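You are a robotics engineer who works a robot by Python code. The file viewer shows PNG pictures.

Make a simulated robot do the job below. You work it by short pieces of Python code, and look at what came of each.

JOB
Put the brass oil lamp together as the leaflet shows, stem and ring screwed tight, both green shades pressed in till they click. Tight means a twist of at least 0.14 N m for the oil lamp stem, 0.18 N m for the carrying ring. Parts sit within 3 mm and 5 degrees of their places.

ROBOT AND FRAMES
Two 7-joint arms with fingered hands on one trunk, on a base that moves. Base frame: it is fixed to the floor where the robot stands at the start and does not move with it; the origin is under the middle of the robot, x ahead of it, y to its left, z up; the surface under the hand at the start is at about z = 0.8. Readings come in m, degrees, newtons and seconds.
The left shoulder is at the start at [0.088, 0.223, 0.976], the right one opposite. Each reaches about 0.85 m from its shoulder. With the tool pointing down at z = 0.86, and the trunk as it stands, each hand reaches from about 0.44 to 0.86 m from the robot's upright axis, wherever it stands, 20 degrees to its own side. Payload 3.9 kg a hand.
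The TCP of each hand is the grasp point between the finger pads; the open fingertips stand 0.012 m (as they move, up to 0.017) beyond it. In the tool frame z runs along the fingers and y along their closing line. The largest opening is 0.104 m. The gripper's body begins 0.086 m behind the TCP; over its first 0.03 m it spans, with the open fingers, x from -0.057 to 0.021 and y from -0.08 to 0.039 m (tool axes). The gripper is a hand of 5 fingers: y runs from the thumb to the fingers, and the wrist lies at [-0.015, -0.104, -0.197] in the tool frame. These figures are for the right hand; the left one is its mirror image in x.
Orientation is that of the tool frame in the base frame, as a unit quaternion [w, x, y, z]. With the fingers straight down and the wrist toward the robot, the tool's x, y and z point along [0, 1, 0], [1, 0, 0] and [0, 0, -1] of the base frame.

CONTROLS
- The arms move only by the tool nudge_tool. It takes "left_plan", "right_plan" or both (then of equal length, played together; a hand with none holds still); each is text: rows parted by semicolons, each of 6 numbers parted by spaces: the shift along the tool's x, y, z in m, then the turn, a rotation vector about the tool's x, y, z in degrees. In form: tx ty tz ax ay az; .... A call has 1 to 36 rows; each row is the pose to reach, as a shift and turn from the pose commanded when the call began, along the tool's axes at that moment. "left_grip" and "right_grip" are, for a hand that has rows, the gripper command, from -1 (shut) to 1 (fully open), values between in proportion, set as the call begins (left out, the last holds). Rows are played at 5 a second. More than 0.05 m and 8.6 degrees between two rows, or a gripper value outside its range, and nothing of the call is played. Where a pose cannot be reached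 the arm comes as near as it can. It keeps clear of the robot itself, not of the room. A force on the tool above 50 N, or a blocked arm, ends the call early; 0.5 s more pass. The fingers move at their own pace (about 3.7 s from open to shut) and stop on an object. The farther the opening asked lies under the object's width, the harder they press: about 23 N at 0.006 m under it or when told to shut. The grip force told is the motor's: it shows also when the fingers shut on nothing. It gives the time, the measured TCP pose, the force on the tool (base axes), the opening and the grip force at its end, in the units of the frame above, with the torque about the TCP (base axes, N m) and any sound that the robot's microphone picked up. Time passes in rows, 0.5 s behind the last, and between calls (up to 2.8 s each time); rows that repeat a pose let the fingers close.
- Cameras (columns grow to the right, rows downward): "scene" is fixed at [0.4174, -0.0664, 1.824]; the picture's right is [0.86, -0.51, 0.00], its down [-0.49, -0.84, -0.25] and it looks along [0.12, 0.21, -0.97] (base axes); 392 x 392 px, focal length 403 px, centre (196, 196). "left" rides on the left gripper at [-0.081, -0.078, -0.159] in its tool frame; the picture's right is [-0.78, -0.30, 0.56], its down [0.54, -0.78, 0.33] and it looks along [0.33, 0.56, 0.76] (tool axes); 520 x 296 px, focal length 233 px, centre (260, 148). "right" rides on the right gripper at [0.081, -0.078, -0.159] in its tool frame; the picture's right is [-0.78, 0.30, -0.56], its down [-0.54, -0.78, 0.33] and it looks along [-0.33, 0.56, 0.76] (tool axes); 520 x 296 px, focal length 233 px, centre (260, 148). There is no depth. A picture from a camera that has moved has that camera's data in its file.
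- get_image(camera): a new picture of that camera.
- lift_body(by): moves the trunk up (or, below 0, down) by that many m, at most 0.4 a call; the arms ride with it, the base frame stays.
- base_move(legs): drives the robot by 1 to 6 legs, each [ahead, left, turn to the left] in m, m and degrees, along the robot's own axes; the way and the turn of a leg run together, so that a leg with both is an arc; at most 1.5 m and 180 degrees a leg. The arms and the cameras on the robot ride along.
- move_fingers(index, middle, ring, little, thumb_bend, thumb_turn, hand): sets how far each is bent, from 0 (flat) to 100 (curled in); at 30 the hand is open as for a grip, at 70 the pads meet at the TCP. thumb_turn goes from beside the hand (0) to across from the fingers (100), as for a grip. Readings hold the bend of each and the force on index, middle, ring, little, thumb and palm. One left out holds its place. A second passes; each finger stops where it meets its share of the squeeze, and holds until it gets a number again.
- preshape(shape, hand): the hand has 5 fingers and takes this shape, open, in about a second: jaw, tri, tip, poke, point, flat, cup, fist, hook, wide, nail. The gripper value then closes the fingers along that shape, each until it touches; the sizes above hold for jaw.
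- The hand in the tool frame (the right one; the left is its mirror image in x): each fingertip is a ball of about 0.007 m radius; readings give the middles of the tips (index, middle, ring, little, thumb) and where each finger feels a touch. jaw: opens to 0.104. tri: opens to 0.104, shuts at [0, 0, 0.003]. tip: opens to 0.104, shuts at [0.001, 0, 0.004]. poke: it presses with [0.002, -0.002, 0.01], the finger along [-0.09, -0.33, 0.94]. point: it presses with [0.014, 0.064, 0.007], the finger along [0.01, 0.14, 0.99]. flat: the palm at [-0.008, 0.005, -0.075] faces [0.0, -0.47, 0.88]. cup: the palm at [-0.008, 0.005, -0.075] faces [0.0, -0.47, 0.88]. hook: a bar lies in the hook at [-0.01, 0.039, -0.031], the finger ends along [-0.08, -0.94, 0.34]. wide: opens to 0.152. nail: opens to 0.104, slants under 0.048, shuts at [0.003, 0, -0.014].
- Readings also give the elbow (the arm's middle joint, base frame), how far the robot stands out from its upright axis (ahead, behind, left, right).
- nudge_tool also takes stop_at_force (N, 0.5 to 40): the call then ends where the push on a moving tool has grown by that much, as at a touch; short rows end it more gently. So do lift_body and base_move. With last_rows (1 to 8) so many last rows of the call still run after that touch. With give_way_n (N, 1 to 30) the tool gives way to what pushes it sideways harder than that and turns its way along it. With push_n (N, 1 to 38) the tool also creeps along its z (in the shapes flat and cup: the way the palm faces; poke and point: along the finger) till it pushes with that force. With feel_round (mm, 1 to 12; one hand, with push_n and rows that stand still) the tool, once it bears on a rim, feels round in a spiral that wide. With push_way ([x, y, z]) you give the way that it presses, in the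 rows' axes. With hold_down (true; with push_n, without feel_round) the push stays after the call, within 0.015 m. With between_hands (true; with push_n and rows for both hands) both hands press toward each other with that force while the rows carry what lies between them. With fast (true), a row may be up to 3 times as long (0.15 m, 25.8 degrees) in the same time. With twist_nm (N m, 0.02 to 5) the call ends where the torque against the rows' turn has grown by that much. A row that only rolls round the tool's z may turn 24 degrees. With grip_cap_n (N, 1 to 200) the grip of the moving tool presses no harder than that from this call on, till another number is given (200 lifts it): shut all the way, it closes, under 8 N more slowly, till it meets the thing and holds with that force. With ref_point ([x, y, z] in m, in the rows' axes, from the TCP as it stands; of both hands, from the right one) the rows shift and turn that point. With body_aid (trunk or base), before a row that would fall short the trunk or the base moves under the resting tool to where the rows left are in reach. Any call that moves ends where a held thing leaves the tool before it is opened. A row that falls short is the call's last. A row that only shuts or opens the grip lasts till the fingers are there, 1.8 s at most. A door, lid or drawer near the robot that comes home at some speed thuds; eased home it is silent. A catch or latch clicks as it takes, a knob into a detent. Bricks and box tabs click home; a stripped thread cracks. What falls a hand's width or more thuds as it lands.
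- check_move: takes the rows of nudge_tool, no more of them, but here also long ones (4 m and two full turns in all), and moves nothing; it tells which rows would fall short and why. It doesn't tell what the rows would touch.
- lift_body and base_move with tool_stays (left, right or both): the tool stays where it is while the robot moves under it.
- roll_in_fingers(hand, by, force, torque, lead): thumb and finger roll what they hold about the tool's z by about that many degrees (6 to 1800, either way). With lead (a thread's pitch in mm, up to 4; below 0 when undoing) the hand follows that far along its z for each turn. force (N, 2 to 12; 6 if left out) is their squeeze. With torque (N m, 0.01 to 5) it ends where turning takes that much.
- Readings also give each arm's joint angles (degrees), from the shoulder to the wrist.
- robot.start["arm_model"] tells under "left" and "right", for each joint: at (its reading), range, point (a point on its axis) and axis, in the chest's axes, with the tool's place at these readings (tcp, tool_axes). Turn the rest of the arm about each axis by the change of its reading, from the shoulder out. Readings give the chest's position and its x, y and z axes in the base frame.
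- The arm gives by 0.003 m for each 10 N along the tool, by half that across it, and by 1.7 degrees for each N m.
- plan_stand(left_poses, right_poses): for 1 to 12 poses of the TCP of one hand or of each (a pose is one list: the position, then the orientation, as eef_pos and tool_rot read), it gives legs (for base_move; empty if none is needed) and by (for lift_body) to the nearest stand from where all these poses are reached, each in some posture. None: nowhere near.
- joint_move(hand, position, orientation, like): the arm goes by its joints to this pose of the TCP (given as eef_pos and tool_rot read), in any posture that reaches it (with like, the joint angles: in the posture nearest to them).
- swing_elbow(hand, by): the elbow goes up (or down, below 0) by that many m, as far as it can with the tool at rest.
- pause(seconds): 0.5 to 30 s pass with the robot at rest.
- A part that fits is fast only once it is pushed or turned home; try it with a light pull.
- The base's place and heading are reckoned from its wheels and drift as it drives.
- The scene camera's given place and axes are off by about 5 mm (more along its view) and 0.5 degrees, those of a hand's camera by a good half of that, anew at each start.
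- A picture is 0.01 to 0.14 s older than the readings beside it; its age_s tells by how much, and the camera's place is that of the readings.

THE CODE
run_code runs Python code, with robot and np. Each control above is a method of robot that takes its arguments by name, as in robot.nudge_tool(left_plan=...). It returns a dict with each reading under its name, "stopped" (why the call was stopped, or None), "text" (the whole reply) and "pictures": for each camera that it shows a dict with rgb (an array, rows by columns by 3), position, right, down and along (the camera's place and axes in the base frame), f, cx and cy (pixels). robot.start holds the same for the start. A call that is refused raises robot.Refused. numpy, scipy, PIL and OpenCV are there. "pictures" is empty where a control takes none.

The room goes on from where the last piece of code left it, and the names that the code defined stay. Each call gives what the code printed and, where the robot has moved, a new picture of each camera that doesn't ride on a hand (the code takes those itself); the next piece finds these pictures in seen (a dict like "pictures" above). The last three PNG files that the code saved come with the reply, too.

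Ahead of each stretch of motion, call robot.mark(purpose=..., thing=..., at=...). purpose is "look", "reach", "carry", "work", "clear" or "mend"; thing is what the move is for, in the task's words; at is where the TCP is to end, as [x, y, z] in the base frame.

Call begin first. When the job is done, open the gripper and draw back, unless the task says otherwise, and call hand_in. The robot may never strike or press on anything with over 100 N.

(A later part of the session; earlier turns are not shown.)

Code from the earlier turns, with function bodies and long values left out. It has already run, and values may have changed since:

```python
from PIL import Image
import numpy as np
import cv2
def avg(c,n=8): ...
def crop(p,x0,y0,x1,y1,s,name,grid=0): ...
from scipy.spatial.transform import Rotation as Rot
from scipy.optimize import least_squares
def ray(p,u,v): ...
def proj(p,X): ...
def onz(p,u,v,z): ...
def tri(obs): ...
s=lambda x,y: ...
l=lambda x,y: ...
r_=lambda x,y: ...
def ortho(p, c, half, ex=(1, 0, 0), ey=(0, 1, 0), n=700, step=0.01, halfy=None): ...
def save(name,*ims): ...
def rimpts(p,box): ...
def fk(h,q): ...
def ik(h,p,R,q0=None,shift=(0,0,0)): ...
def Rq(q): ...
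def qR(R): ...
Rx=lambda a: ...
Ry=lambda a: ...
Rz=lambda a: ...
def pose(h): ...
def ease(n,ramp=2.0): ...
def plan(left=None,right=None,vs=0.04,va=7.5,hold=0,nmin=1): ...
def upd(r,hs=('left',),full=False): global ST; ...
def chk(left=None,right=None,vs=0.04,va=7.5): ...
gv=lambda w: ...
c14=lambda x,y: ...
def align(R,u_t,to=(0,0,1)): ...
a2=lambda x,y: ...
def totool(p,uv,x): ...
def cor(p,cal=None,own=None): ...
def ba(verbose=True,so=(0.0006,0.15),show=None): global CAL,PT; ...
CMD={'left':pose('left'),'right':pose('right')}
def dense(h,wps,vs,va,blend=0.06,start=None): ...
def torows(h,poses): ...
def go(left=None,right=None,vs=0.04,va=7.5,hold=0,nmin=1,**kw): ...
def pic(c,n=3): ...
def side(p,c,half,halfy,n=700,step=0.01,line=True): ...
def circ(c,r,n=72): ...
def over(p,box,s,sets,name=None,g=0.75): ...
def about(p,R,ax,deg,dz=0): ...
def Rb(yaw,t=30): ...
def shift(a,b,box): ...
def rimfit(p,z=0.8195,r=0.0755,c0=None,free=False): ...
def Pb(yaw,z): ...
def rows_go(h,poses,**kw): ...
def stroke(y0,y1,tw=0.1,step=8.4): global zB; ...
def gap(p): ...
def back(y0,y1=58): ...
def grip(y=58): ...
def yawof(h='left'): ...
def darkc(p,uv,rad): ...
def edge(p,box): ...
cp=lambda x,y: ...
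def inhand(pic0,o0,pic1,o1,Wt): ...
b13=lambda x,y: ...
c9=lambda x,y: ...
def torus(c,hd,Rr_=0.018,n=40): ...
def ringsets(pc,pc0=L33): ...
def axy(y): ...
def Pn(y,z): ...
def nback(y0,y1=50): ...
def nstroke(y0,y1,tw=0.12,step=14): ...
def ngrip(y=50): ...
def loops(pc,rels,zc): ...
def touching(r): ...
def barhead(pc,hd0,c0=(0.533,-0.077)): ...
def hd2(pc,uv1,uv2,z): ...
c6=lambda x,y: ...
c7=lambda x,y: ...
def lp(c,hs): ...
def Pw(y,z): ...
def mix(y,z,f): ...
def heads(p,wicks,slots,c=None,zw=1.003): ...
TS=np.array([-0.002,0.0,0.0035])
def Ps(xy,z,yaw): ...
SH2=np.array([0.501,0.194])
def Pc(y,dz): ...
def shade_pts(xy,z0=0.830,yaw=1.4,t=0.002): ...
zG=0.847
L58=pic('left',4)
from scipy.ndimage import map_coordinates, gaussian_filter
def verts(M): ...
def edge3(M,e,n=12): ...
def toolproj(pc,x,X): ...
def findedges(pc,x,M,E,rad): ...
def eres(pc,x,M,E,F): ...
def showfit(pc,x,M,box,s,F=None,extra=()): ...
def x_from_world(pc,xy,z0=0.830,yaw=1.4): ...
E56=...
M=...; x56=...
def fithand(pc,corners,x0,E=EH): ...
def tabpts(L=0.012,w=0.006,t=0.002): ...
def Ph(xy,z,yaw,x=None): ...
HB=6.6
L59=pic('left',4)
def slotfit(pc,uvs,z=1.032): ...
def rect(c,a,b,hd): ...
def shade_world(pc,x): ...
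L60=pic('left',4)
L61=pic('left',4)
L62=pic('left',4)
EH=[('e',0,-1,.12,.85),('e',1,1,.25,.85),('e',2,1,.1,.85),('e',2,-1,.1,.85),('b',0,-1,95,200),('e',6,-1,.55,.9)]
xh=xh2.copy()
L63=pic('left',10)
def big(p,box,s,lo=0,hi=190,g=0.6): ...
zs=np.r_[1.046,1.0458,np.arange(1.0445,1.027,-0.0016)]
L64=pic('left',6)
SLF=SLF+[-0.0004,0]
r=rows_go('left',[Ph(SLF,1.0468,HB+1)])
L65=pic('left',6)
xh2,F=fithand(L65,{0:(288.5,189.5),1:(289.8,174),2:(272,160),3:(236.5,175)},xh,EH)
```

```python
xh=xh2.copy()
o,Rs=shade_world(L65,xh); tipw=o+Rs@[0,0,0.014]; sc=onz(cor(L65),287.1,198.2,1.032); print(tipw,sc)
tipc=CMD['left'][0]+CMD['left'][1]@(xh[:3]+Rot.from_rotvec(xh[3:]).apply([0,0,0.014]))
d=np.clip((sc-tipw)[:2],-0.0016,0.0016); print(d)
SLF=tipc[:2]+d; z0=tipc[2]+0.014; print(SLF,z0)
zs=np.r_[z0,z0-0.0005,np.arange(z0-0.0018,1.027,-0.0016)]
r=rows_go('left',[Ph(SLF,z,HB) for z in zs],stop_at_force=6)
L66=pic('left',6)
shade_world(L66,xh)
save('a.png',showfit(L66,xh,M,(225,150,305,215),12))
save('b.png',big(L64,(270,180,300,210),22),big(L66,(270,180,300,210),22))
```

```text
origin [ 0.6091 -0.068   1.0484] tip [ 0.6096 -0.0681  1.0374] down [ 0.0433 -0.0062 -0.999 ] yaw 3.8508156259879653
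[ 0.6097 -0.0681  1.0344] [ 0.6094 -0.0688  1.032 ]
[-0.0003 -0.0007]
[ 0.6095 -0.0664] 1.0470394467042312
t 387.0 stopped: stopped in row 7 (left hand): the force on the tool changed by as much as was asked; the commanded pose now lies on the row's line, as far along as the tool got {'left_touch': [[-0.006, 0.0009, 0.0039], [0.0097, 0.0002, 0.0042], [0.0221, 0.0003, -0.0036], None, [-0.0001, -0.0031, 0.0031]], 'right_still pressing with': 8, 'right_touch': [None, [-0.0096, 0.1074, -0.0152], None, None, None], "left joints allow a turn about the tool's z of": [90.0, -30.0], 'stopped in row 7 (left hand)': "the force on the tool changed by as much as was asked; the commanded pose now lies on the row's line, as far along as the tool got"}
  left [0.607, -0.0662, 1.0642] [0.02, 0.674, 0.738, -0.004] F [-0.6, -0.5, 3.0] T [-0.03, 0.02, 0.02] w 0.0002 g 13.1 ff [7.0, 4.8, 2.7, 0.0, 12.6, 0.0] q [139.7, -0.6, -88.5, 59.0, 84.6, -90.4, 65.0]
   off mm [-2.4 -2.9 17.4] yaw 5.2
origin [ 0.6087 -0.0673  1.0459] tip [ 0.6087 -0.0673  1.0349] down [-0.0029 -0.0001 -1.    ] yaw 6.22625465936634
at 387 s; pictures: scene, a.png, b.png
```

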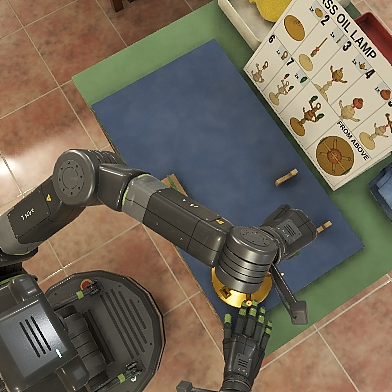

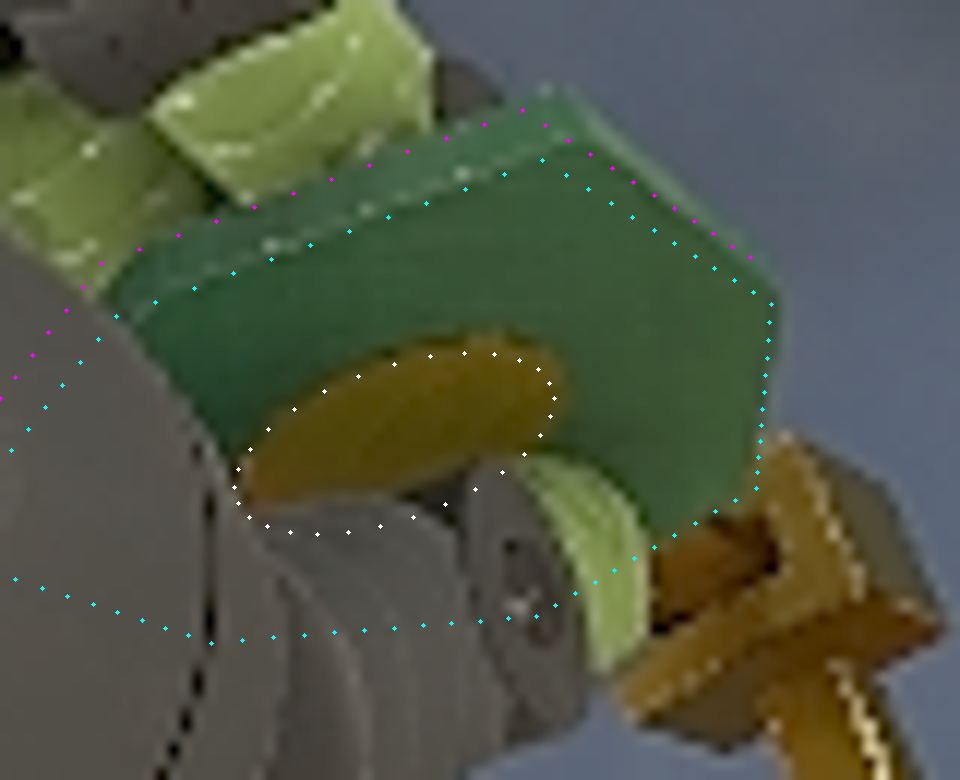

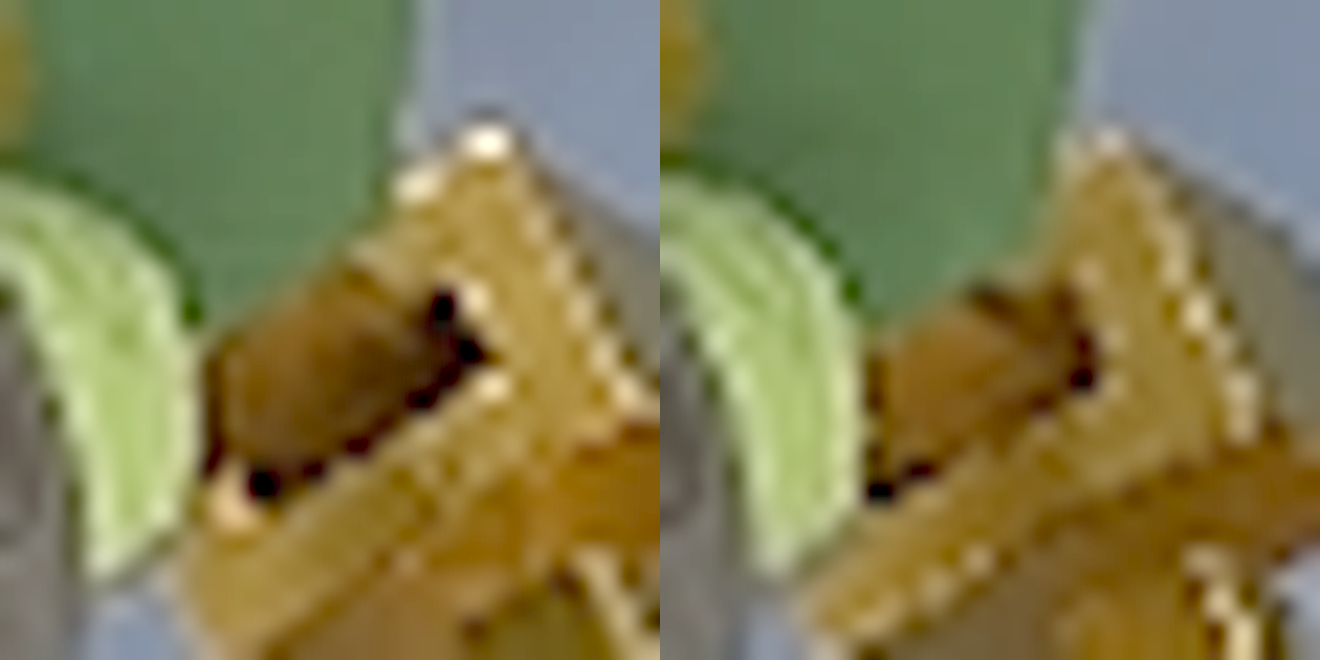

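```python
EH=[('e',0,-1,.12,.85),('e',1,1,.25,.85),('e',2,1,.1,.85),('e',2,-1,.1,.85),('b',0,-1,95,200),('e',6,-1,.55,.9)]
def fitc(pc,corners,x0):
    V=verts(M); X=np.array([[V[i,0],-M['t'],V[i,1]] for i in corners]); uv=np.array(list(corners.values()))
    pri=lambda x:(x[:3]+Rot.from_rotvec(x[3:]).apply([0.002,0,-0.015])-[0,-0.0007,0.003])/[0.002,0.0005,0.0008]
    return least_squares(lambda x:np.r_[((toolproj(pc,x,X)-uv)/0.5).ravel(),pri(x),x[3:]/0.3],x0,x_scale=0.001).x
ims=[]
for p,cn,uv in ((L63,{0:(289,190),1:(290,174),2:(271.7,158.3),3:(235.5,175)},(287.8,199.2)),(L64,{0:(288,188.8),1:(289.8,174.3),2:(271.5,161.5),3:(235.5,176)},(286.5,198.0)),(L66,{0:(287.7,190.8),1:(290,174.5),2:(273.2,161),3:(236,176)},(284.6,197.9))):
    x=fitc(p,cn,xh); print(np.round(x[:3]*1000,1),np.round(np.degrees(x[3:]),1))
    o,Rs=shade_world(p,x); tipw=o+Rs@[0,0,0.010]; sc=onz(cor(p),*uv,tipw[2]); print('   tip',tipw,'slot-tip',np.round((sc-tipw)*1000,1))
    ims.append(over(p,(274,182,300,212),18,[rect(sc,0.0024,0.0063,HB),rect(sc,0.0068,0.0108,HB),rect(tipw,0.002,0.0058,HB)],g=0.6))
save('a.png',*ims)
crop(L58,295,195,325,220,30,'b.png',5)
slotfit(L58,[(313.2,203.3),(314.7,206.9),(306.0,212.0),(304.3,208.5)],0.830)
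```

```text
[-3.5 -1.8 18.2] [ 2.4  2.9 -5.3]
origin [ 0.6081 -0.0679  1.0471] tip [ 0.6084 -0.0678  1.0361] down [ 0.02    0.0059 -0.9998] yaw 7.322232045506106
   tip [ 0.6083 -0.0678  1.0371] slot-tip [-3.4 -2.9  0. ]
[-3.4 -0.4 17.8] [ 0.1  2.6 -2.5]
origin [ 0.6095 -0.0675  1.0476] tip [ 0.6102 -0.0674  1.0366] down [ 0.0629  0.0066 -0.998 ] yaw 4.557005439402884
   tip [ 0.6101 -0.0675  1.0376] slot-tip [-3.7 -2.5  0. ]
[-2.4 -1.2 18. ] [ 0.8  4.2 -3.5]
origin [ 0.6081 -0.0673  1.0472] tip [ 0.6082 -0.0668  1.0362] down [ 0.0018  0.0402 -0.9992] yaw 8.857716716630758
   tip [ 0.6082 -0.0669  1.0372] slot-tip [-1.6 -1.9  0. ]
centre [0.5034 0.1058 0.83  ] len 0.012003281293467777 wid 0.004367240782607853 heading 3.1308793398295762
at 387 s; pictures: a.png, b.png
```

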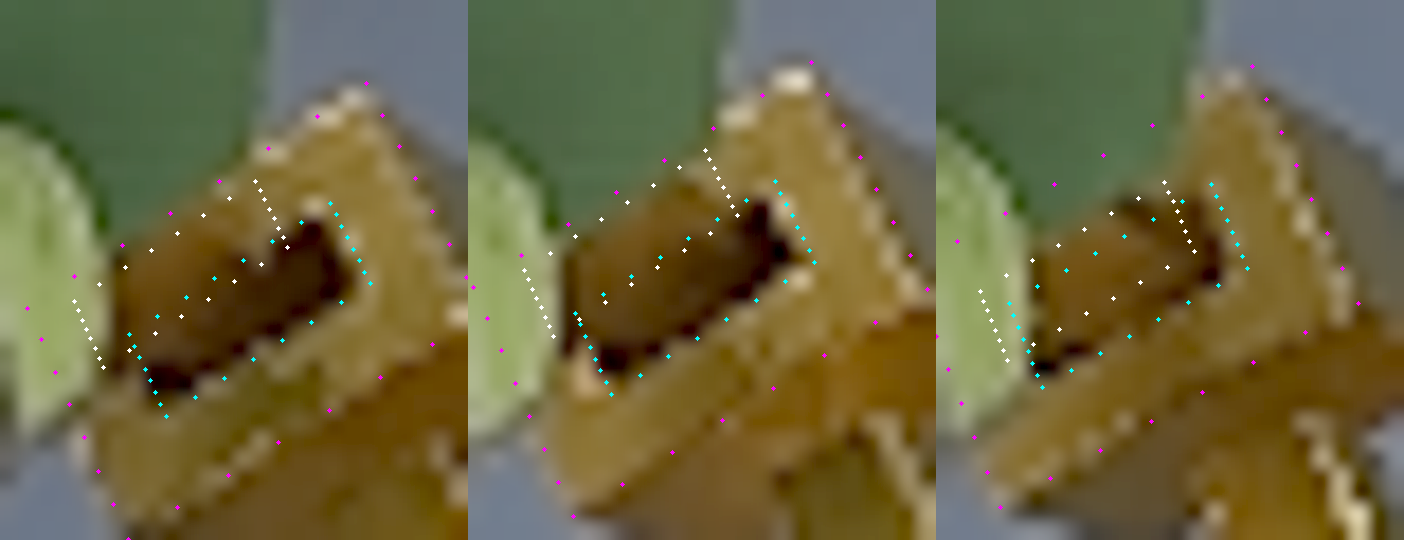

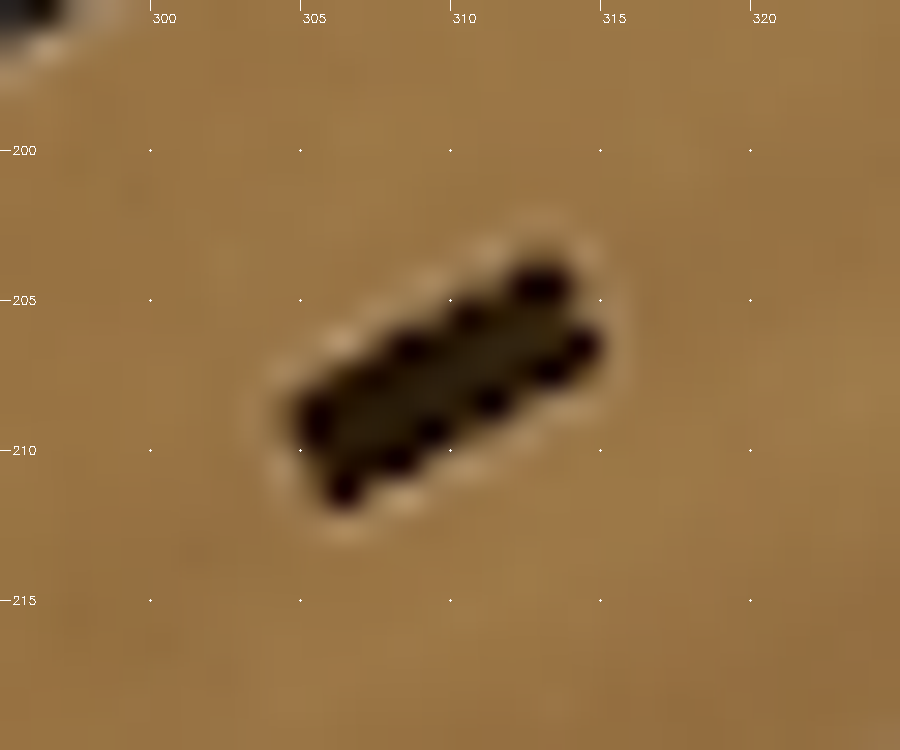

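```python
L66b=pic('left',12)
def rect_view(p,uv,z=1.033,n=330,half=0.013):
    c=onz(cor(p),*uv,z); ex=Rz(HB)@[0,-1,0]; ey=Rz(HB)@[1,0,0]
    a=(np.arange(n)+.5)/n*2*half-half; X=c+a[None,:,None]*ex-a[:,None,None]*ey; q=proj(cor(p),X)-.5
    im=cv2.remap(p['rgb'],q[...,0].astype(np.float32),q[...,1].astype(np.float32),cv2.INTER_LINEAR); im=np.clip(255*(im/190.)**0.8,0,255).astype(np.uint8)
    return im
A=[rect_view(L59,(291.8,199.7)),rect_view(L60,(289.5,200.2)),rect_view(L61,(287.2,199.2)),rect_view(L62,(287.8,199.5))]
B_=[rect_view(L63,(287.8,199.2)),rect_view(L64,(286.5,198.0)),rect_view(L65,(287.1,198.0)),rect_view(L66b,(284.4,197.9))]
Image.fromarray(np.concatenate([np.concatenate(A,1),np.concatenate(B_,1)],0)).save('a.png')
Image.fromarray(np.clip(255*(L66b['rgb'][186:210,274:300]/190.)**0.8,0,255).astype(np.uint8)).resize((26*30,24*30),Image.NEAREST).save('b.png')
```

```text
at 387 s; pictures: a.png, b.png
```

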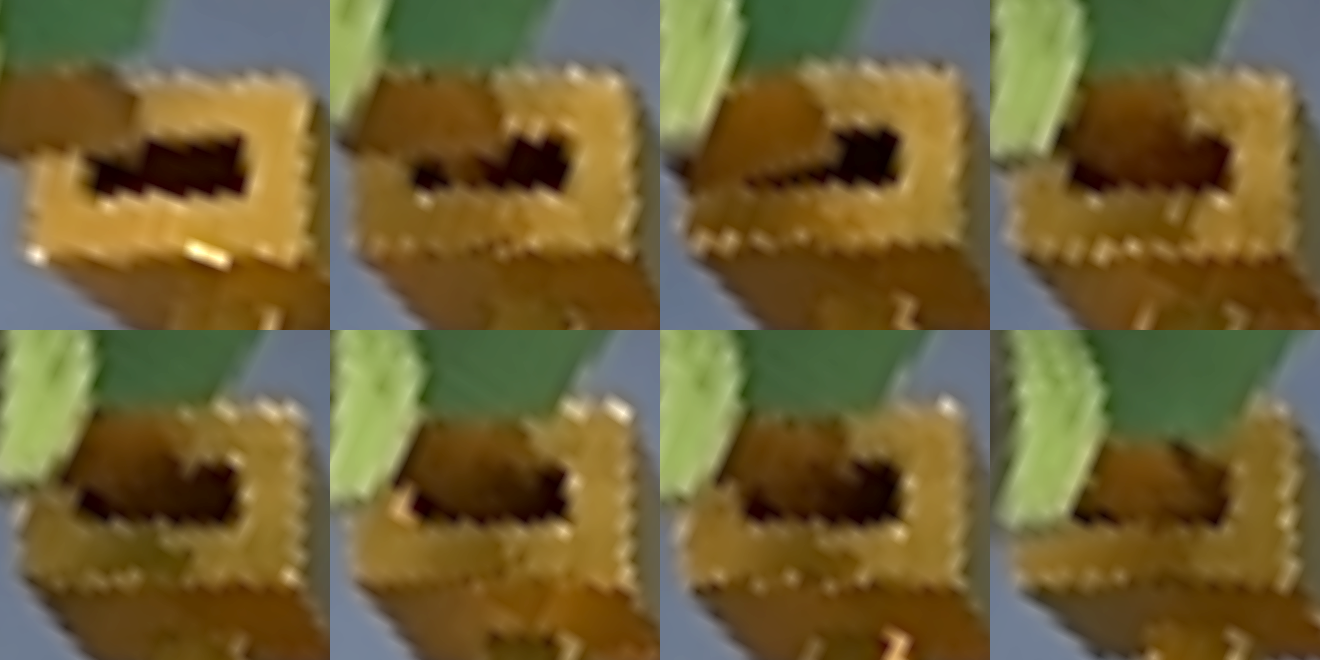

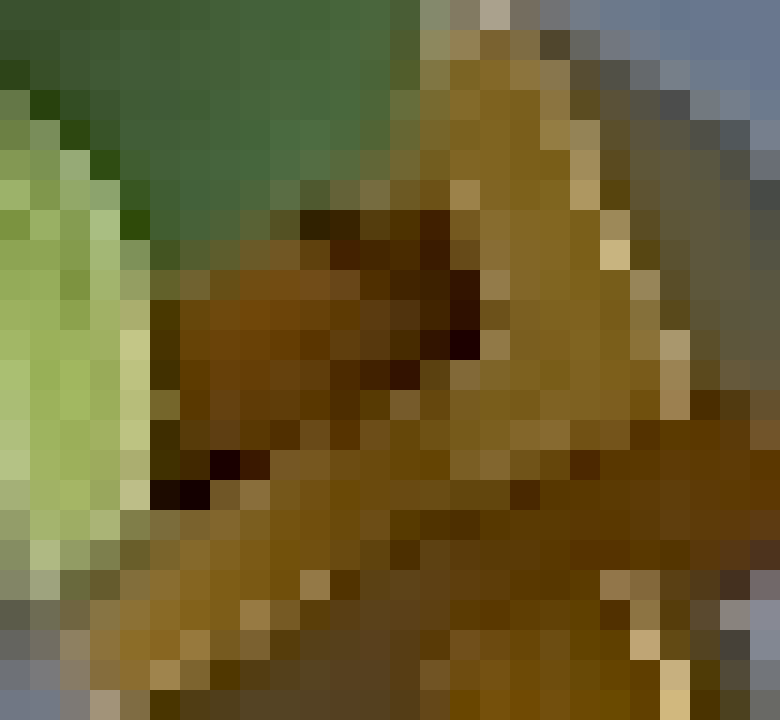

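```python
CMD['left']=Ph(SLF,1.0445,HB)
pw=[float(v) for v in CMD['left'][1].T@[0,0,-1]]
pb=pose('left')[0]
r=upd(robot.nudge_tool(left_plan='; '.join(['0 0 0 0 0 0']*6),push_n=12,feel_round=2,push_way=pw),['left'])
print(pose('left')[0]-pb)
L67=pic('left',6)
shade_world(L67,xh)
save('a.png',showfit(L67,xh,M,(225,150,305,215),12))
```

```text
t 392.1 stopped: stopped in row 6 (left hand): it sank and bears again, or is held from two sides; the commanded pose is now the measured one {'left_mean force': [-0.61, -0.13, 4.22], 'left_touch': [[-0.0066, 0.001, 0.0038], [0.011, 0.0, 0.0043], [0.0232, 0.0005, -0.0022], None, [0.0005, -0.0041, 0.0023]], 'right_mean force': [0.18, -1.89, 8.46], 'right_still pressing with': 8, 'right_touch': [None, [-0.0085, 0.1074, -0.0155], None, None, None], "left joints allow a turn about the tool's z of": [100.0, -30.0], 'the left tool went since the first touch': [0.0003, -0.0009, -0.0116], 'heard': 'snap', 'stopped in row 6 (left hand)': 'it sank and bears again, or is held from two sides; the commanded pose is now the measured one'}
  left [0.6093, -0.0658, 1.0542] [0.024, 0.672, 0.74, -0.003] F [-4.0, 1.2, 4.1] T [-0.05, -0.02, -0.05] w 0.0002 g 12.9 ff [6.8, 3.5, 2.5, 0.1, 14.2, 0.0] q [138.3, 0.3, -88.2, 61.6, 83.0, -89.9, 67.1]
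[ 0.0023  0.0004 -0.01  ]
origin [ 0.6088 -0.0703  1.034 ] tip [ 0.6088 -0.0704  1.023 ] down [ 0.0028 -0.005  -1.    ] yaw 6.435210123112224
at 392 s; pictures: scene, a.png
```

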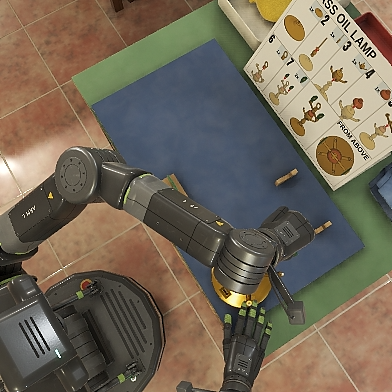

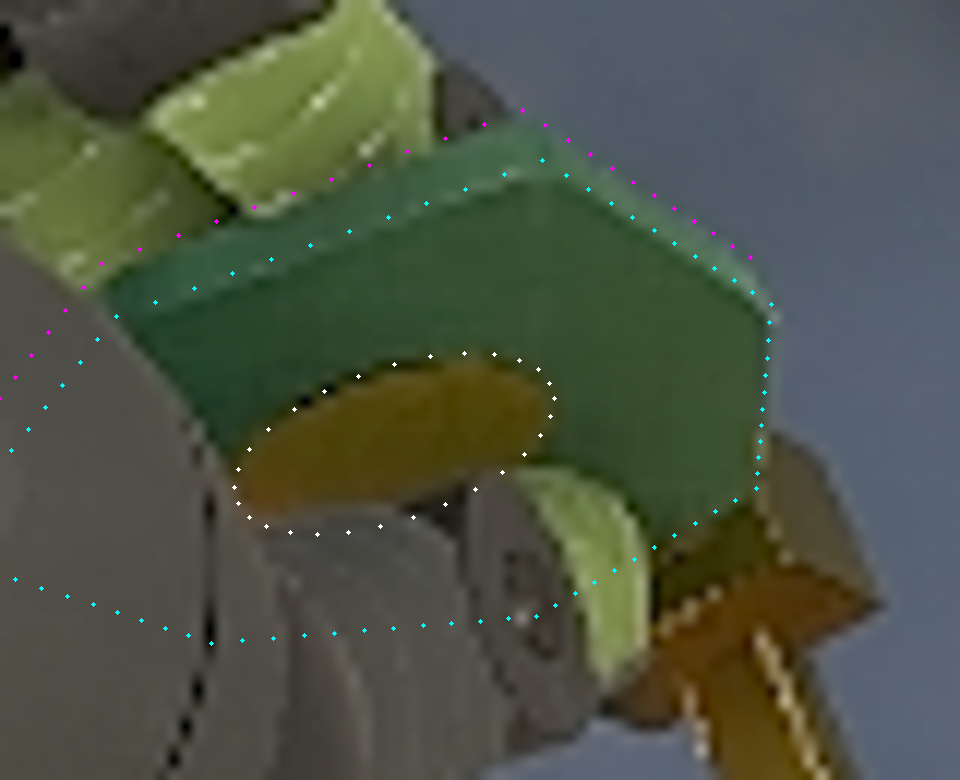

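```python
p0,R0_=pose('left'); CMD['left']=(p0,R0_)
rows=[(p0+[-0.0006,0.0002,0.0015],R0_)]+[(p0+[-0.001,0.0003,0.0035],R0_)]*3
r=rows_go('left',rows)
L68=pic('left',4)
save('a.png',over(L67,(255,170,305,215),12,[]),over(L68,(255,170,305,215),12,[]))
```

```text
t 393.5 stopped: None {'left_mean force': [-2.74, 0.46, -2.44], 'left_touch': [[-0.0064, 0.0012, 0.0035], [0.0121, 0.0004, 0.0026], [0.0232, 0.0006, -0.0017], None, [-0.0001, -0.0025, 0.0032]], 'right_mean force': [0.52, -2.02, 8.54], 'right_still pressing with': 8, 'right_touch': [None, [-0.0095, 0.1073, -0.0145], None, None, None], "left joints allow a turn about the tool's z of": [100.0, -30.0]}
  left [0.6092, -0.0666, 1.053] [0.023, 0.672, 0.74, -0.003] F [-3.0, 0.4, -3.2] T [-0.05, 0.0, 0.03] w 0.0002 g 12.4 ff [6.5, 3.2, 2.6, 0.1, 12.3, 0.0] q [138.4, 0.2, -88.0, 61.6, 83.0, -90.2, 67.1]
   off mm [ 0.9 -1.1 -4.7] yaw 5.5
at 393 s; pictures: scene, a.png
```

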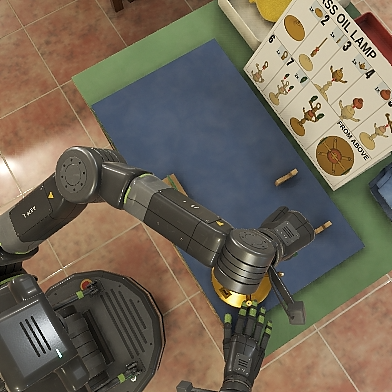

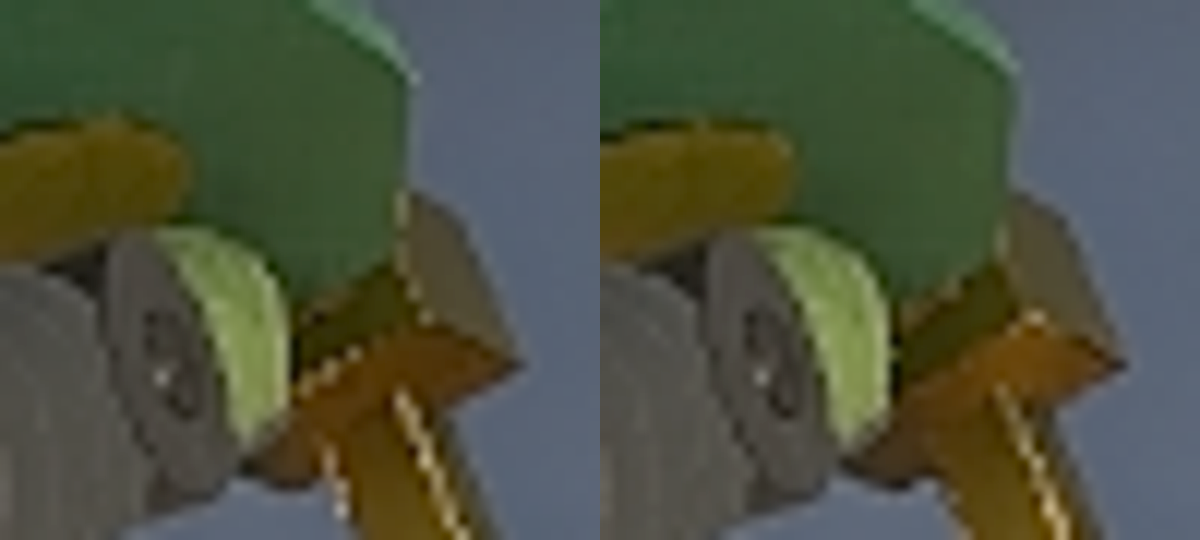

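```python
L68=pic('left',10)
def prof(p,u0,v0,d=(0.5,0.866),n=14,span=2.5):
    d=np.array(d); t=np.array([d[1],-d[0]]); s=np.arange(0,n,0.5); out=[]
    for k in range(3):
        out.append(np.mean([map_coordinates(p['rgb'][...,k].astype(float),[v0+s*d[1]+j*t[1]-.5,u0+s*d[0]+j*t[0]-.5],order=1) for j in np.linspace(-span,span,11)],0))
    return np.round(np.array(out)).astype(int)
np.set_printoptions(linewidth=200)
print(prof(L67,281.5,190.5,span=1.8)); print(prof(L68,281.5,190.5,span=1.8))
save('a.png',big(L67,(272,180,302,210),22,hi=130),big(L68,(272,180,302,210),22,hi=130))
```

```text
[[36 35 35 34 34 36 39 40 40 41 39 35 32 32 32 33 34 36 44 52 54 56 57 57 57 56 55 57]
 [52 52 51 50 49 49 49 47 42 39 35 30 28 29 30 30 29 28 33 38 35 34 34 33 33 32 32 34]
 [27 26 26 25 24 24 24 21 16 12  8  4  1  2  2  2  2  2  7  9  5  3  3  2  2  2  2  4]]
[[36 35 35 34 34 35 38 40 44 45 42 35 32 32 33 33 34 35 39 47 57 65 69 69 70 71 71 72]
 [53 53 52 51 50 50 49 47 46 43 37 29 27 29 30 31 30 30 29 33 38 42 42 41 41 41 42 45]
 [27 27 26 25 24 24 23 21 19 17 11  4  1  2  3  3  3  1  1  3  5  7  6  4  3  3  4  8]]
at 393 s; pictures: a.png
```

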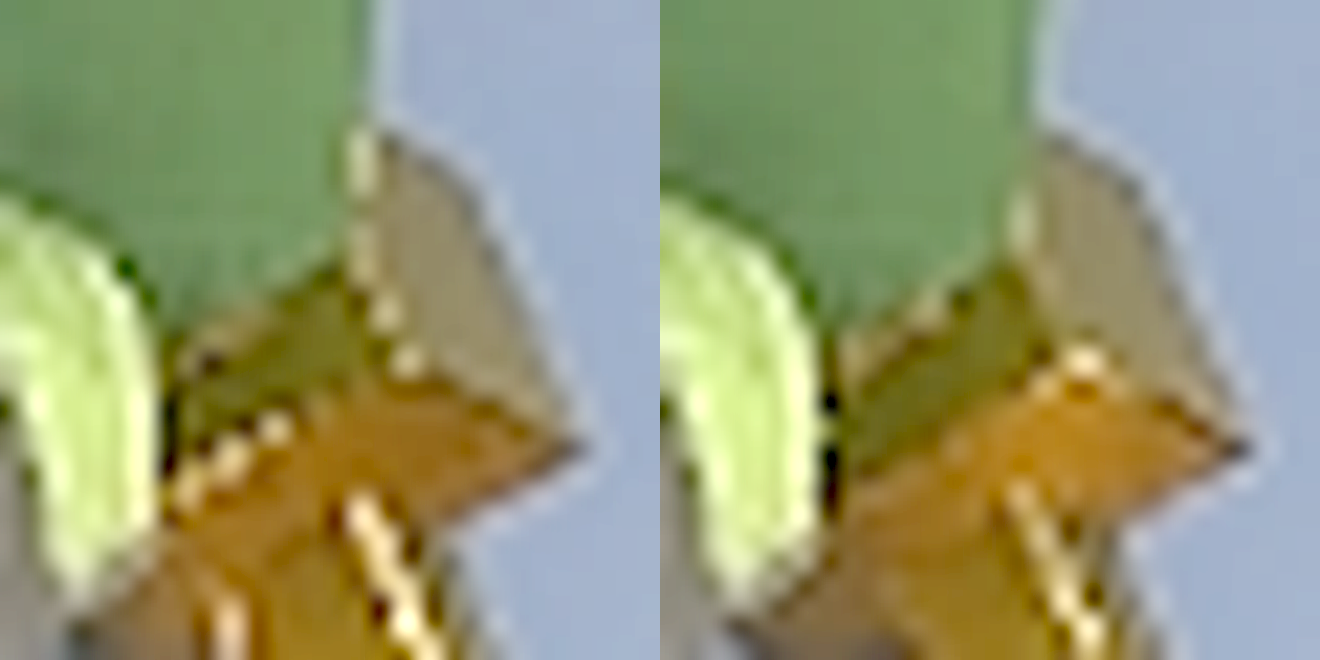

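```python
p0,R0_=CMD['left']; p0=p0+[-0.0008,0,-0.001]; e=Rz(HB)@[0,1,0]
SH2c=SH2+[0.0022,-0.001]
pe=Ps(SH2c,0.908,1.6)[0]
K=[p0,p0,p0+[0,0,0.002],p0+0.012*e+[0,0,0.008],p0+0.04*e+[0,0,0.016],p0+0.08*e+[-0.002,0,0.018],[0.584,0.057,1.064],[0.564,0.098,1.048],[0.542,0.134,1.026],[0.522,0.165,0.996],[0.508,0.186,0.96],pe+[0,-0.001,0.016],pe]
sl=lambda Ra,Rb_,f:Rot.from_rotvec(f*Rot.from_matrix(Rb_@Ra.T).as_rotvec()).as_matrix()@Ra
rows=[(np.array(k,float),sl(R0_,Rb(1.6,0),np.clip((i-4)/6,0,1))) for i,k in enumerate(K)]
print(np.round(np.linalg.norm(np.diff([p for p,R in rows],axis=0),axis=1),3))
robot.mark(purpose='reach',thing='second green shade',at=[float(x) for x in Ps(SH2c,0.847,1.6)[0]])
r=rows_go('left',rows,left_grip=gv(0.026))
L69=pic('left',4); S69=pic('scene',6)
over(L69,(255,170,320,215),15,shade_pts(SH2c),'b.png')
crop(S69,200,210,320,330,8,'c.png',10)
```

```text
[0.    0.002 0.013 0.029 0.04  0.046 0.048 0.048 0.048 0.044 0.034 0.016]
t 397.0 stopped: None {'right_still pressing with': 8, 'right_touch': [None, [-0.0099, 0.1077, -0.0153], None, None, None], "left joints allow a turn about the tool's z of": [210.0, -130.0]}
  left [0.503, 0.194, 0.9096] [0.0, 0.699, 0.715, -0.002] F [0.2, 0.6, 0.2] T [-0.03, 0.01, 0.02] w 0.0244 g 0.0 ff [0.0, 0.0, 0.0, 0.0, 0.1, 0.0] q [128.4, 55.1, -89.8, 123.0, 76.5, -85.5, 69.7]
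   off mm [-0.1 -1.  -1.9] yaw 1.3
at 397 s; pictures: scene, b.png, c.png
```

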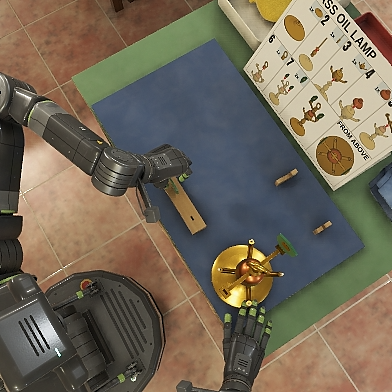

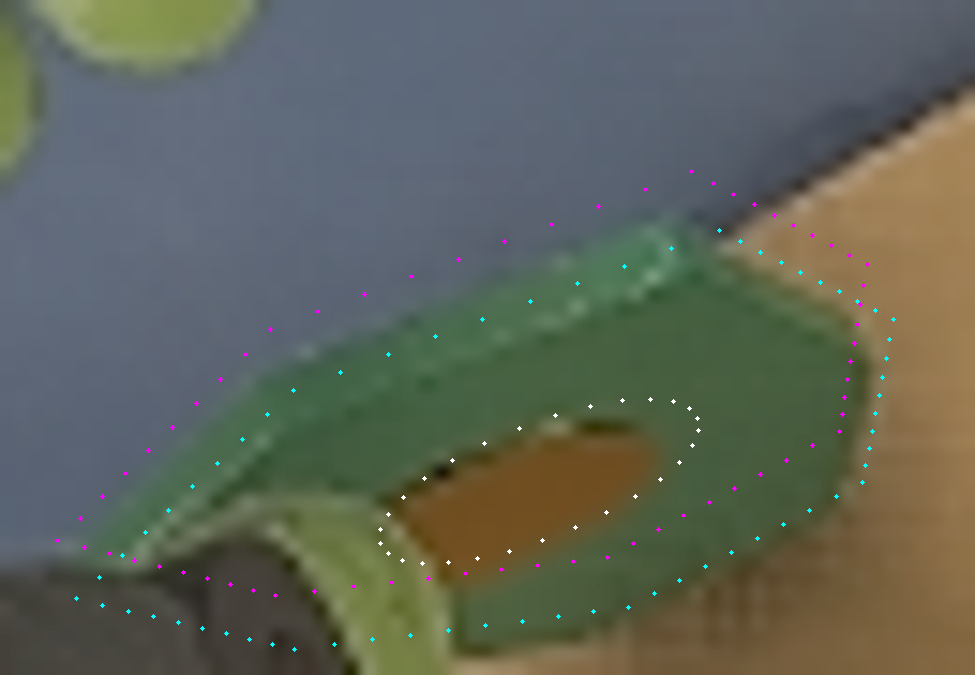

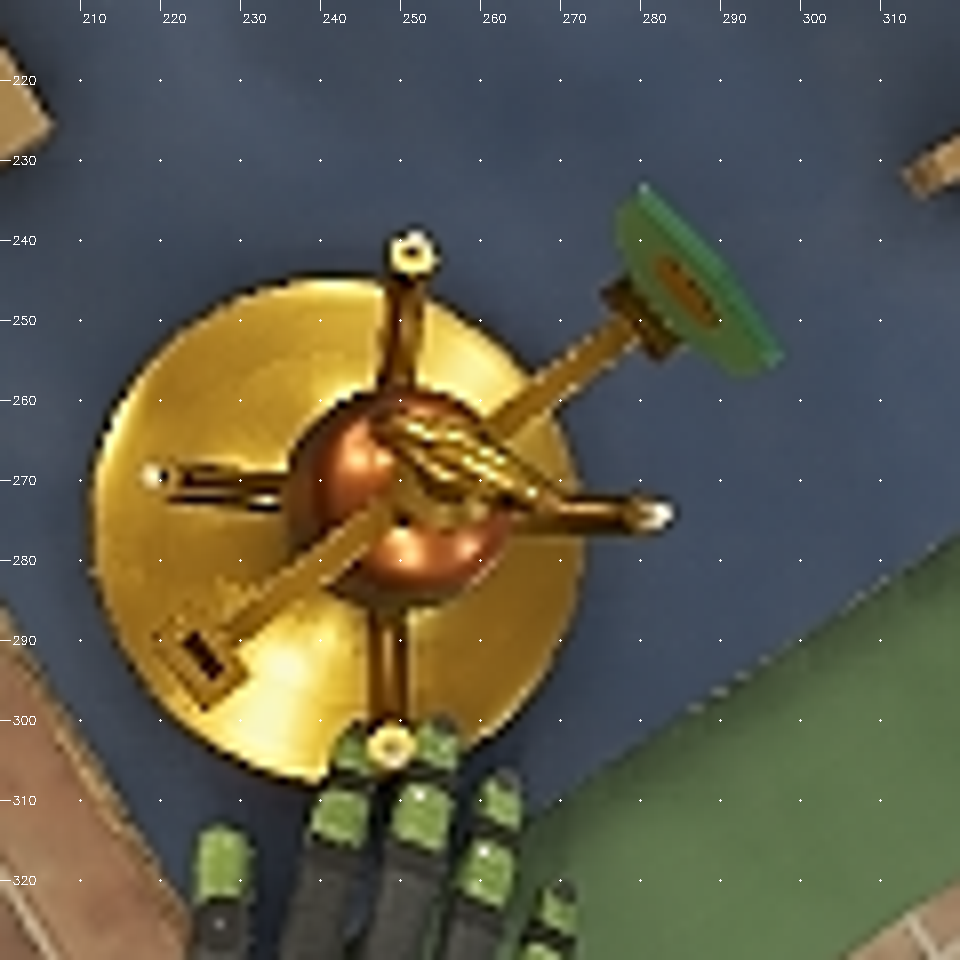

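```python
B2=onz(cor(L69),289.5,204.0,0.863)+np.array([0.0027,0,0]); G=L69['pose'][0]+L69['pose'][1]@TS
print(B2,G)
SH2d=SH2c+(B2-G)[:2]+[0.0003,0]; print(SH2d)
rows=[Ps(SH2c+0.6*(SH2d-SH2c),0.899,1.8),Ps(SH2d,0.878,2),Ps(SH2d,0.857,2),Ps(SH2d,zG+0.0005,2)]
r=rows_go('left',rows,left_grip=gv(0.018))
L70=pic('left',3)
x70=x56.copy()
for rad in (3,2,1.5):
    F=findedges(L70,x70,M,E56,rad)
    x70=least_squares(lambda x:np.r_[eres(L70,x,M,E56,F)/0.5,(x[2]-0.0185)/0.0005,(x[3:]-[-0.008,0,0])/0.005],x70,x_scale=0.001,loss='soft_l1').x
print(x70)
save('b.png',showfit(L70,x70,M,(225,150,305,215),10,F))
```

```text
[0.5023 0.1951 0.863 ] [0.5039 0.1921 0.9045]
[0.5019 0.196 ]
t 398.3 stopped: None {'right_still pressing with': 8, 'right_touch': [None, [-0.0107, 0.1078, -0.0161], None, None, None], "left joints allow a turn about the tool's z of": [220.0, -130.0]}
  left [0.502, 0.1956, 0.8483] [-0.001, 0.695, 0.719, -0.001] F [-0.1, -0.7, -0.7] T [0.0, 0.0, -0.01] w 0.0184 g 0.0 ff [0.1, 0.0, 0.0, 0.0, 0.1, 0.1] q [122.7, 56.8, -95.1, 127.1, 67.5, -80.6, 74.5]
   off mm [ 0.2 -2.4 -2.7] yaw 1.9
[-0.0003  0.0001  0.0185 -0.0116 -0.0015  0.0217]
at 398 s; pictures: scene, b.png
```

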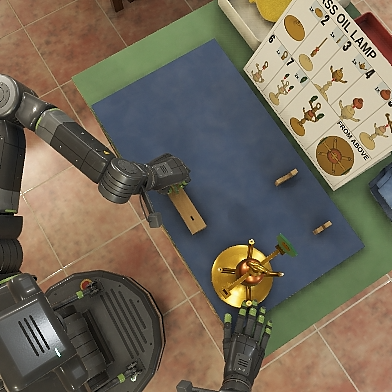

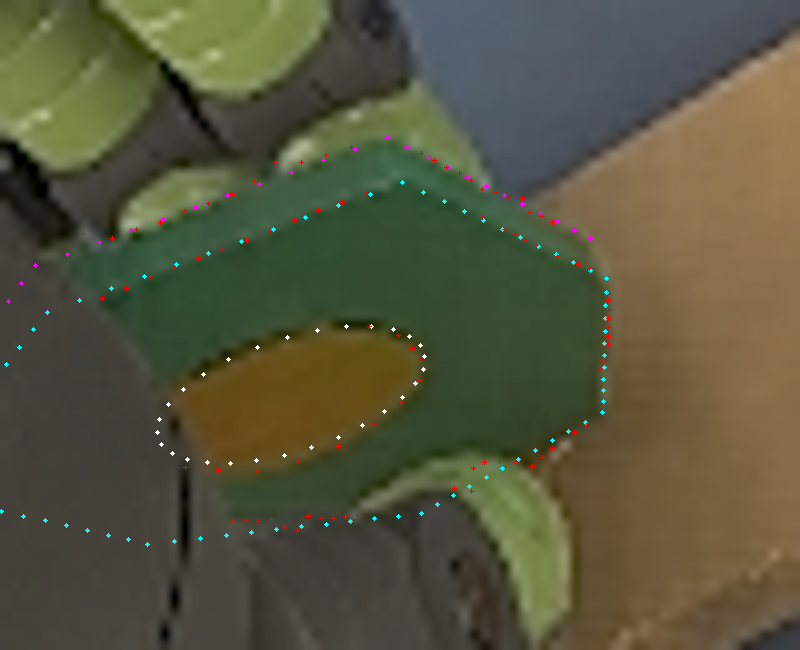

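```python
SH2d=SH2d+[0.0003,0.0028]
r=rows_go('left',[Ps(SH2d,zG+0.0008,1.6)]*5,left_grip=-1,grip_cap_n=13)
print(r['left_fingertips'])
ok=r['left_finger forces'][4]>5 and np.linalg.norm(r['left_contact_force'])<5
if ok:
    xh=np.r_[-0.003,-0.001,0.0183,np.radians([1.5,1,-1.5])]
    SLN=np.array([0.4700,-0.0825]); tgt=Ph(SLN,1.054,HB)
    robot.mark(purpose='carry',thing='second green shade',at=[float(x) for x in tgt[0]])
    rows=[Ps(SH2d,zG+d,1.6) for d in (0.004,0.011,0.021,0.04,0.075)]
    K=[[0.5,0.19,0.97],[0.495,0.167,1.011],[0.488,0.133,1.044],[0.480,0.092,1.067],[0.473,0.046,1.08],[0.468,0.0,1.086],[0.467,-0.04,1.086],tgt[0]+[-0.001,0.014,0.009],tgt[0]+[0,0.002,0.003],tgt[0]]
    rows+=[(np.array(k,float),sl(Rb(1.6,0),tgt[1],np.clip(i/7,0,1))) for i,k in enumerate(K)]
    print(np.round(np.linalg.norm(np.diff([p for p,R in rows],axis=0),axis=1),3))
    t_=robot.check_move(left_plan=torows('left',rows))['text']; print(t_)
    if 'every row is in reach' in t_:
        r=rows_go('left',rows); print(r['left_fingertips'])
L71=pic('left',6)
crop(L71,225,145,325,225,10,'b.png',5)
crop(L71,0,0,520,296,2,'a.png')
```

```text
t 399.9 stopped: None {'left_mean force': [-0.26, 0.12, -0.08], 'left_touch': [[-0.0057, 0.0021, 0.0028], [0.0108, 0.0025, 0.0036], [0.022, 0.0024, -0.0014], None, [0.0001, -0.0016, 0.003]], 'right_mean force': [-0.45, -2.7, 8.34], 'right_still pressing with': 8, 'right_touch': [None, [-0.0097, 0.1068, -0.0159], None, None, None], "left joints allow a turn about the tool's z of": [220.0, -130.0]}
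  left [0.5023, 0.2005, 0.8467] [-0.001, 0.7, 0.714, -0.001] F [-1.1, 0.1, -1.0] T [-0.01, 0.01, -0.06] w 0.0005 g 12.9 ff [4.1, 3.8, 0.5, 0.0, 9.5, 0.0] q [122.7, 57.5, -95.0, 127.1, 67.8, -80.2, 73.2]
   off mm [ 0.1 -0.3 -4.6] yaw 1.1
[[-0.0062, 0.0079, 0.0037], [0.0107, 0.0074, 0.004], [0.027, 0.0026, -0.0004], [0.0437, 0.0046, -0.0126], [0.0003, -0.0082, 0.0022]]
[0.007 0.01  0.019 0.035 0.046 0.047 0.048 0.048 0.048 0.047 0.04  0.026 0.013 0.004]
every row is in reach
left fingertips at the last pose, as now bent (base frame): [[0.478, -0.085, 1.066], [0.476, -0.068, 1.065], [0.471, -0.052, 1.069], [0.47, -0.036, 1.081], [0.462, -0.08, 1.066]]
t 403.8 stopped: None {'left_touch': [[-0.0069, 0.0017, 0.003], [0.0105, 0.0009, 0.0034], None, None, [-0.0006, -0.0017, 0.004]], 'right_still pressing with': 8, 'right_touch': [None, [-0.0099, 0.1069, -0.0152], None, None, None], "left joints allow a turn about the tool's z of": [150.0, -50.0]}
  left [0.4712, -0.0788, 1.0709] [0.017, 0.677, 0.736, 0.002] F [0.9, 0.5, -0.5] T [0.0, 0.0, -0.02] w 0.0007 g 13.4 ff [6.4, 4.8, 0.1, 0.1, 11.1, 0.0] q [147.5, 4.2, -83.8, 85.3, 92.4, -98.6, 85.9]
   off mm [ 1.   0.4 -1.4] yaw 4.8
[[-0.0073, 0.0065, 0.0029], [0.0098, 0.0061, 0.0035], [0.0268, 0.0023, 0.0003], [0.0434, 0.0033, -0.012], [-0.001, -0.0067, 0.0035]]
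at 404 s; pictures: scene, b.png, a.png
```

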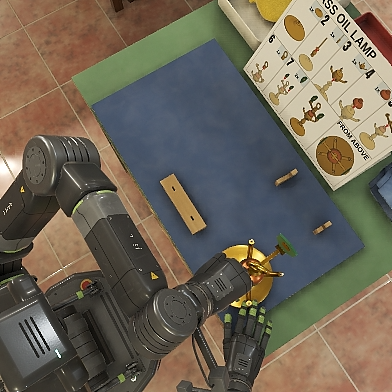

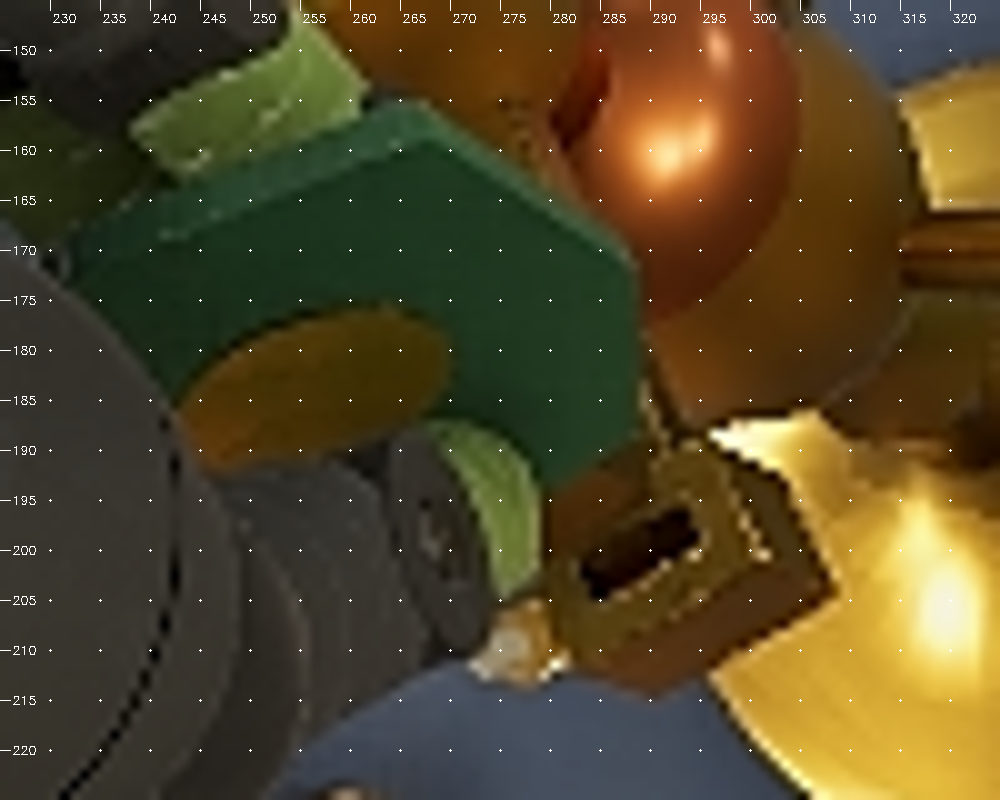

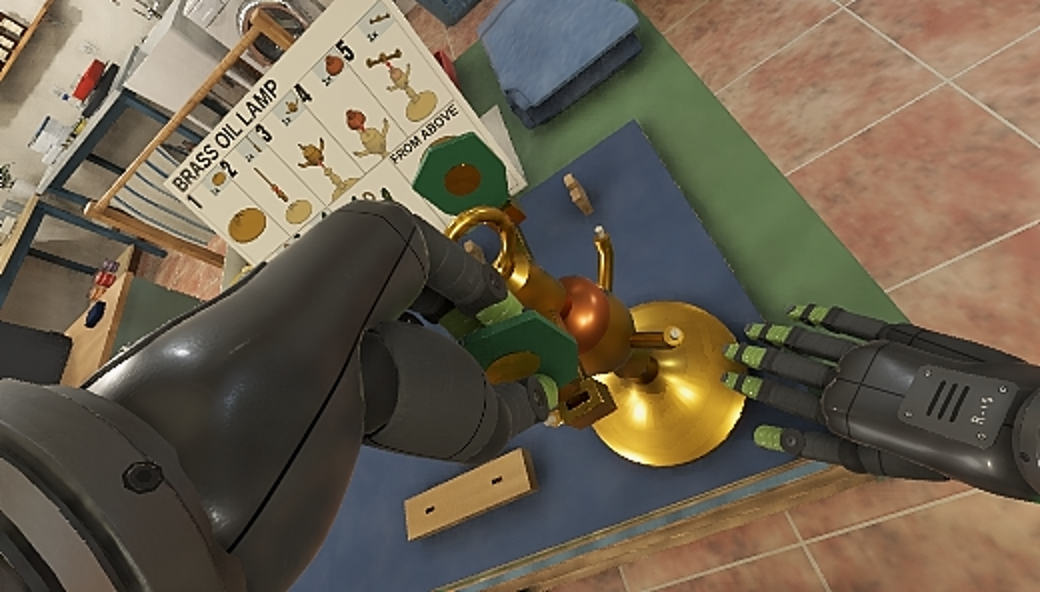

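```python
cn={0:(288.6,188.7),1:(289,172.5),2:(267.7,158.5),3:(231.5,173)}
xa=fitc(L71,cn,xh); print(np.round(xa[:3]*1000,1),np.round(np.degrees(xa[3:]),1))
xb,F=fithand(L71,cn,xh,EH+[('e',1,-1,.1,.8)])
for x in (xa,xb): o,Rs=shade_world(L71,x); print('tip14',o+Rs@[0,0,0.014])
rf=rimfit(L71,c0=(0.537,-0.076)); print(rf)
for z in (1.030,1.032,1.034):
    sc=slotfit(L71,[(293.2,195.2),(295.3,199.6),(284.8,205.3),(282.6,200.8)],z); d=sc[:2]-rf[0][:2]; print('  r',np.linalg.norm(d),np.degrees(np.arctan2(d[1],d[0]))+180)
save('a.png',showfit(L71,xb,M,(225,150,305,215),12,F,[tabpts(0.014,0.0058,0.0018)]))
crop(L71,195,55,275,125,12,'b.png',10)
```

```text
[-4.6 -1.3 17.2] [ 3.9  0.1 -2.8]
pos [-5.9 -0.9 16.9] rot [ 3.8 -1.1 -0.9] sd [0.5 0.5 1.2 0.3 0.6 0.8] rms px 0.36
origin [ 0.4708 -0.0836  1.0535] tip [ 0.4703 -0.0838  1.0425] down [-0.042  -0.0223 -0.9989] yaw 7.64113320625188
tip14 [ 0.4702 -0.0839  1.0395]
origin [ 0.4713 -0.0849  1.0538] tip [ 0.4709 -0.0853  1.0428] down [-0.038  -0.0417 -0.9984] yaw 5.6531394807324435
tip14 [ 0.4708 -0.0854  1.0398]
(array([ 0.5368, -0.0746,  0.0758]), 60, np.float64(0.0003007995346006756))
centre [ 0.4702 -0.081   1.03  ] len 0.012146275514969778 wid 0.004951835738843537 heading 4.041788303163273
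  r 0.06697300234578121 5.480074329735402
centre [ 0.4694 -0.0818  1.032 ] len 0.012025757940163678 wid 0.004902702715856549 heading 4.041788303163301
  r 0.06779723475597373 6.10603761261288
centre [ 0.4687 -0.0826  1.034 ] len 0.011905240365357577 wid 0.004853569692869504 heading 4.041788303163315
  r 0.06862936439813545 6.716892761989101
at 404 s; pictures: a.png, b.png
```

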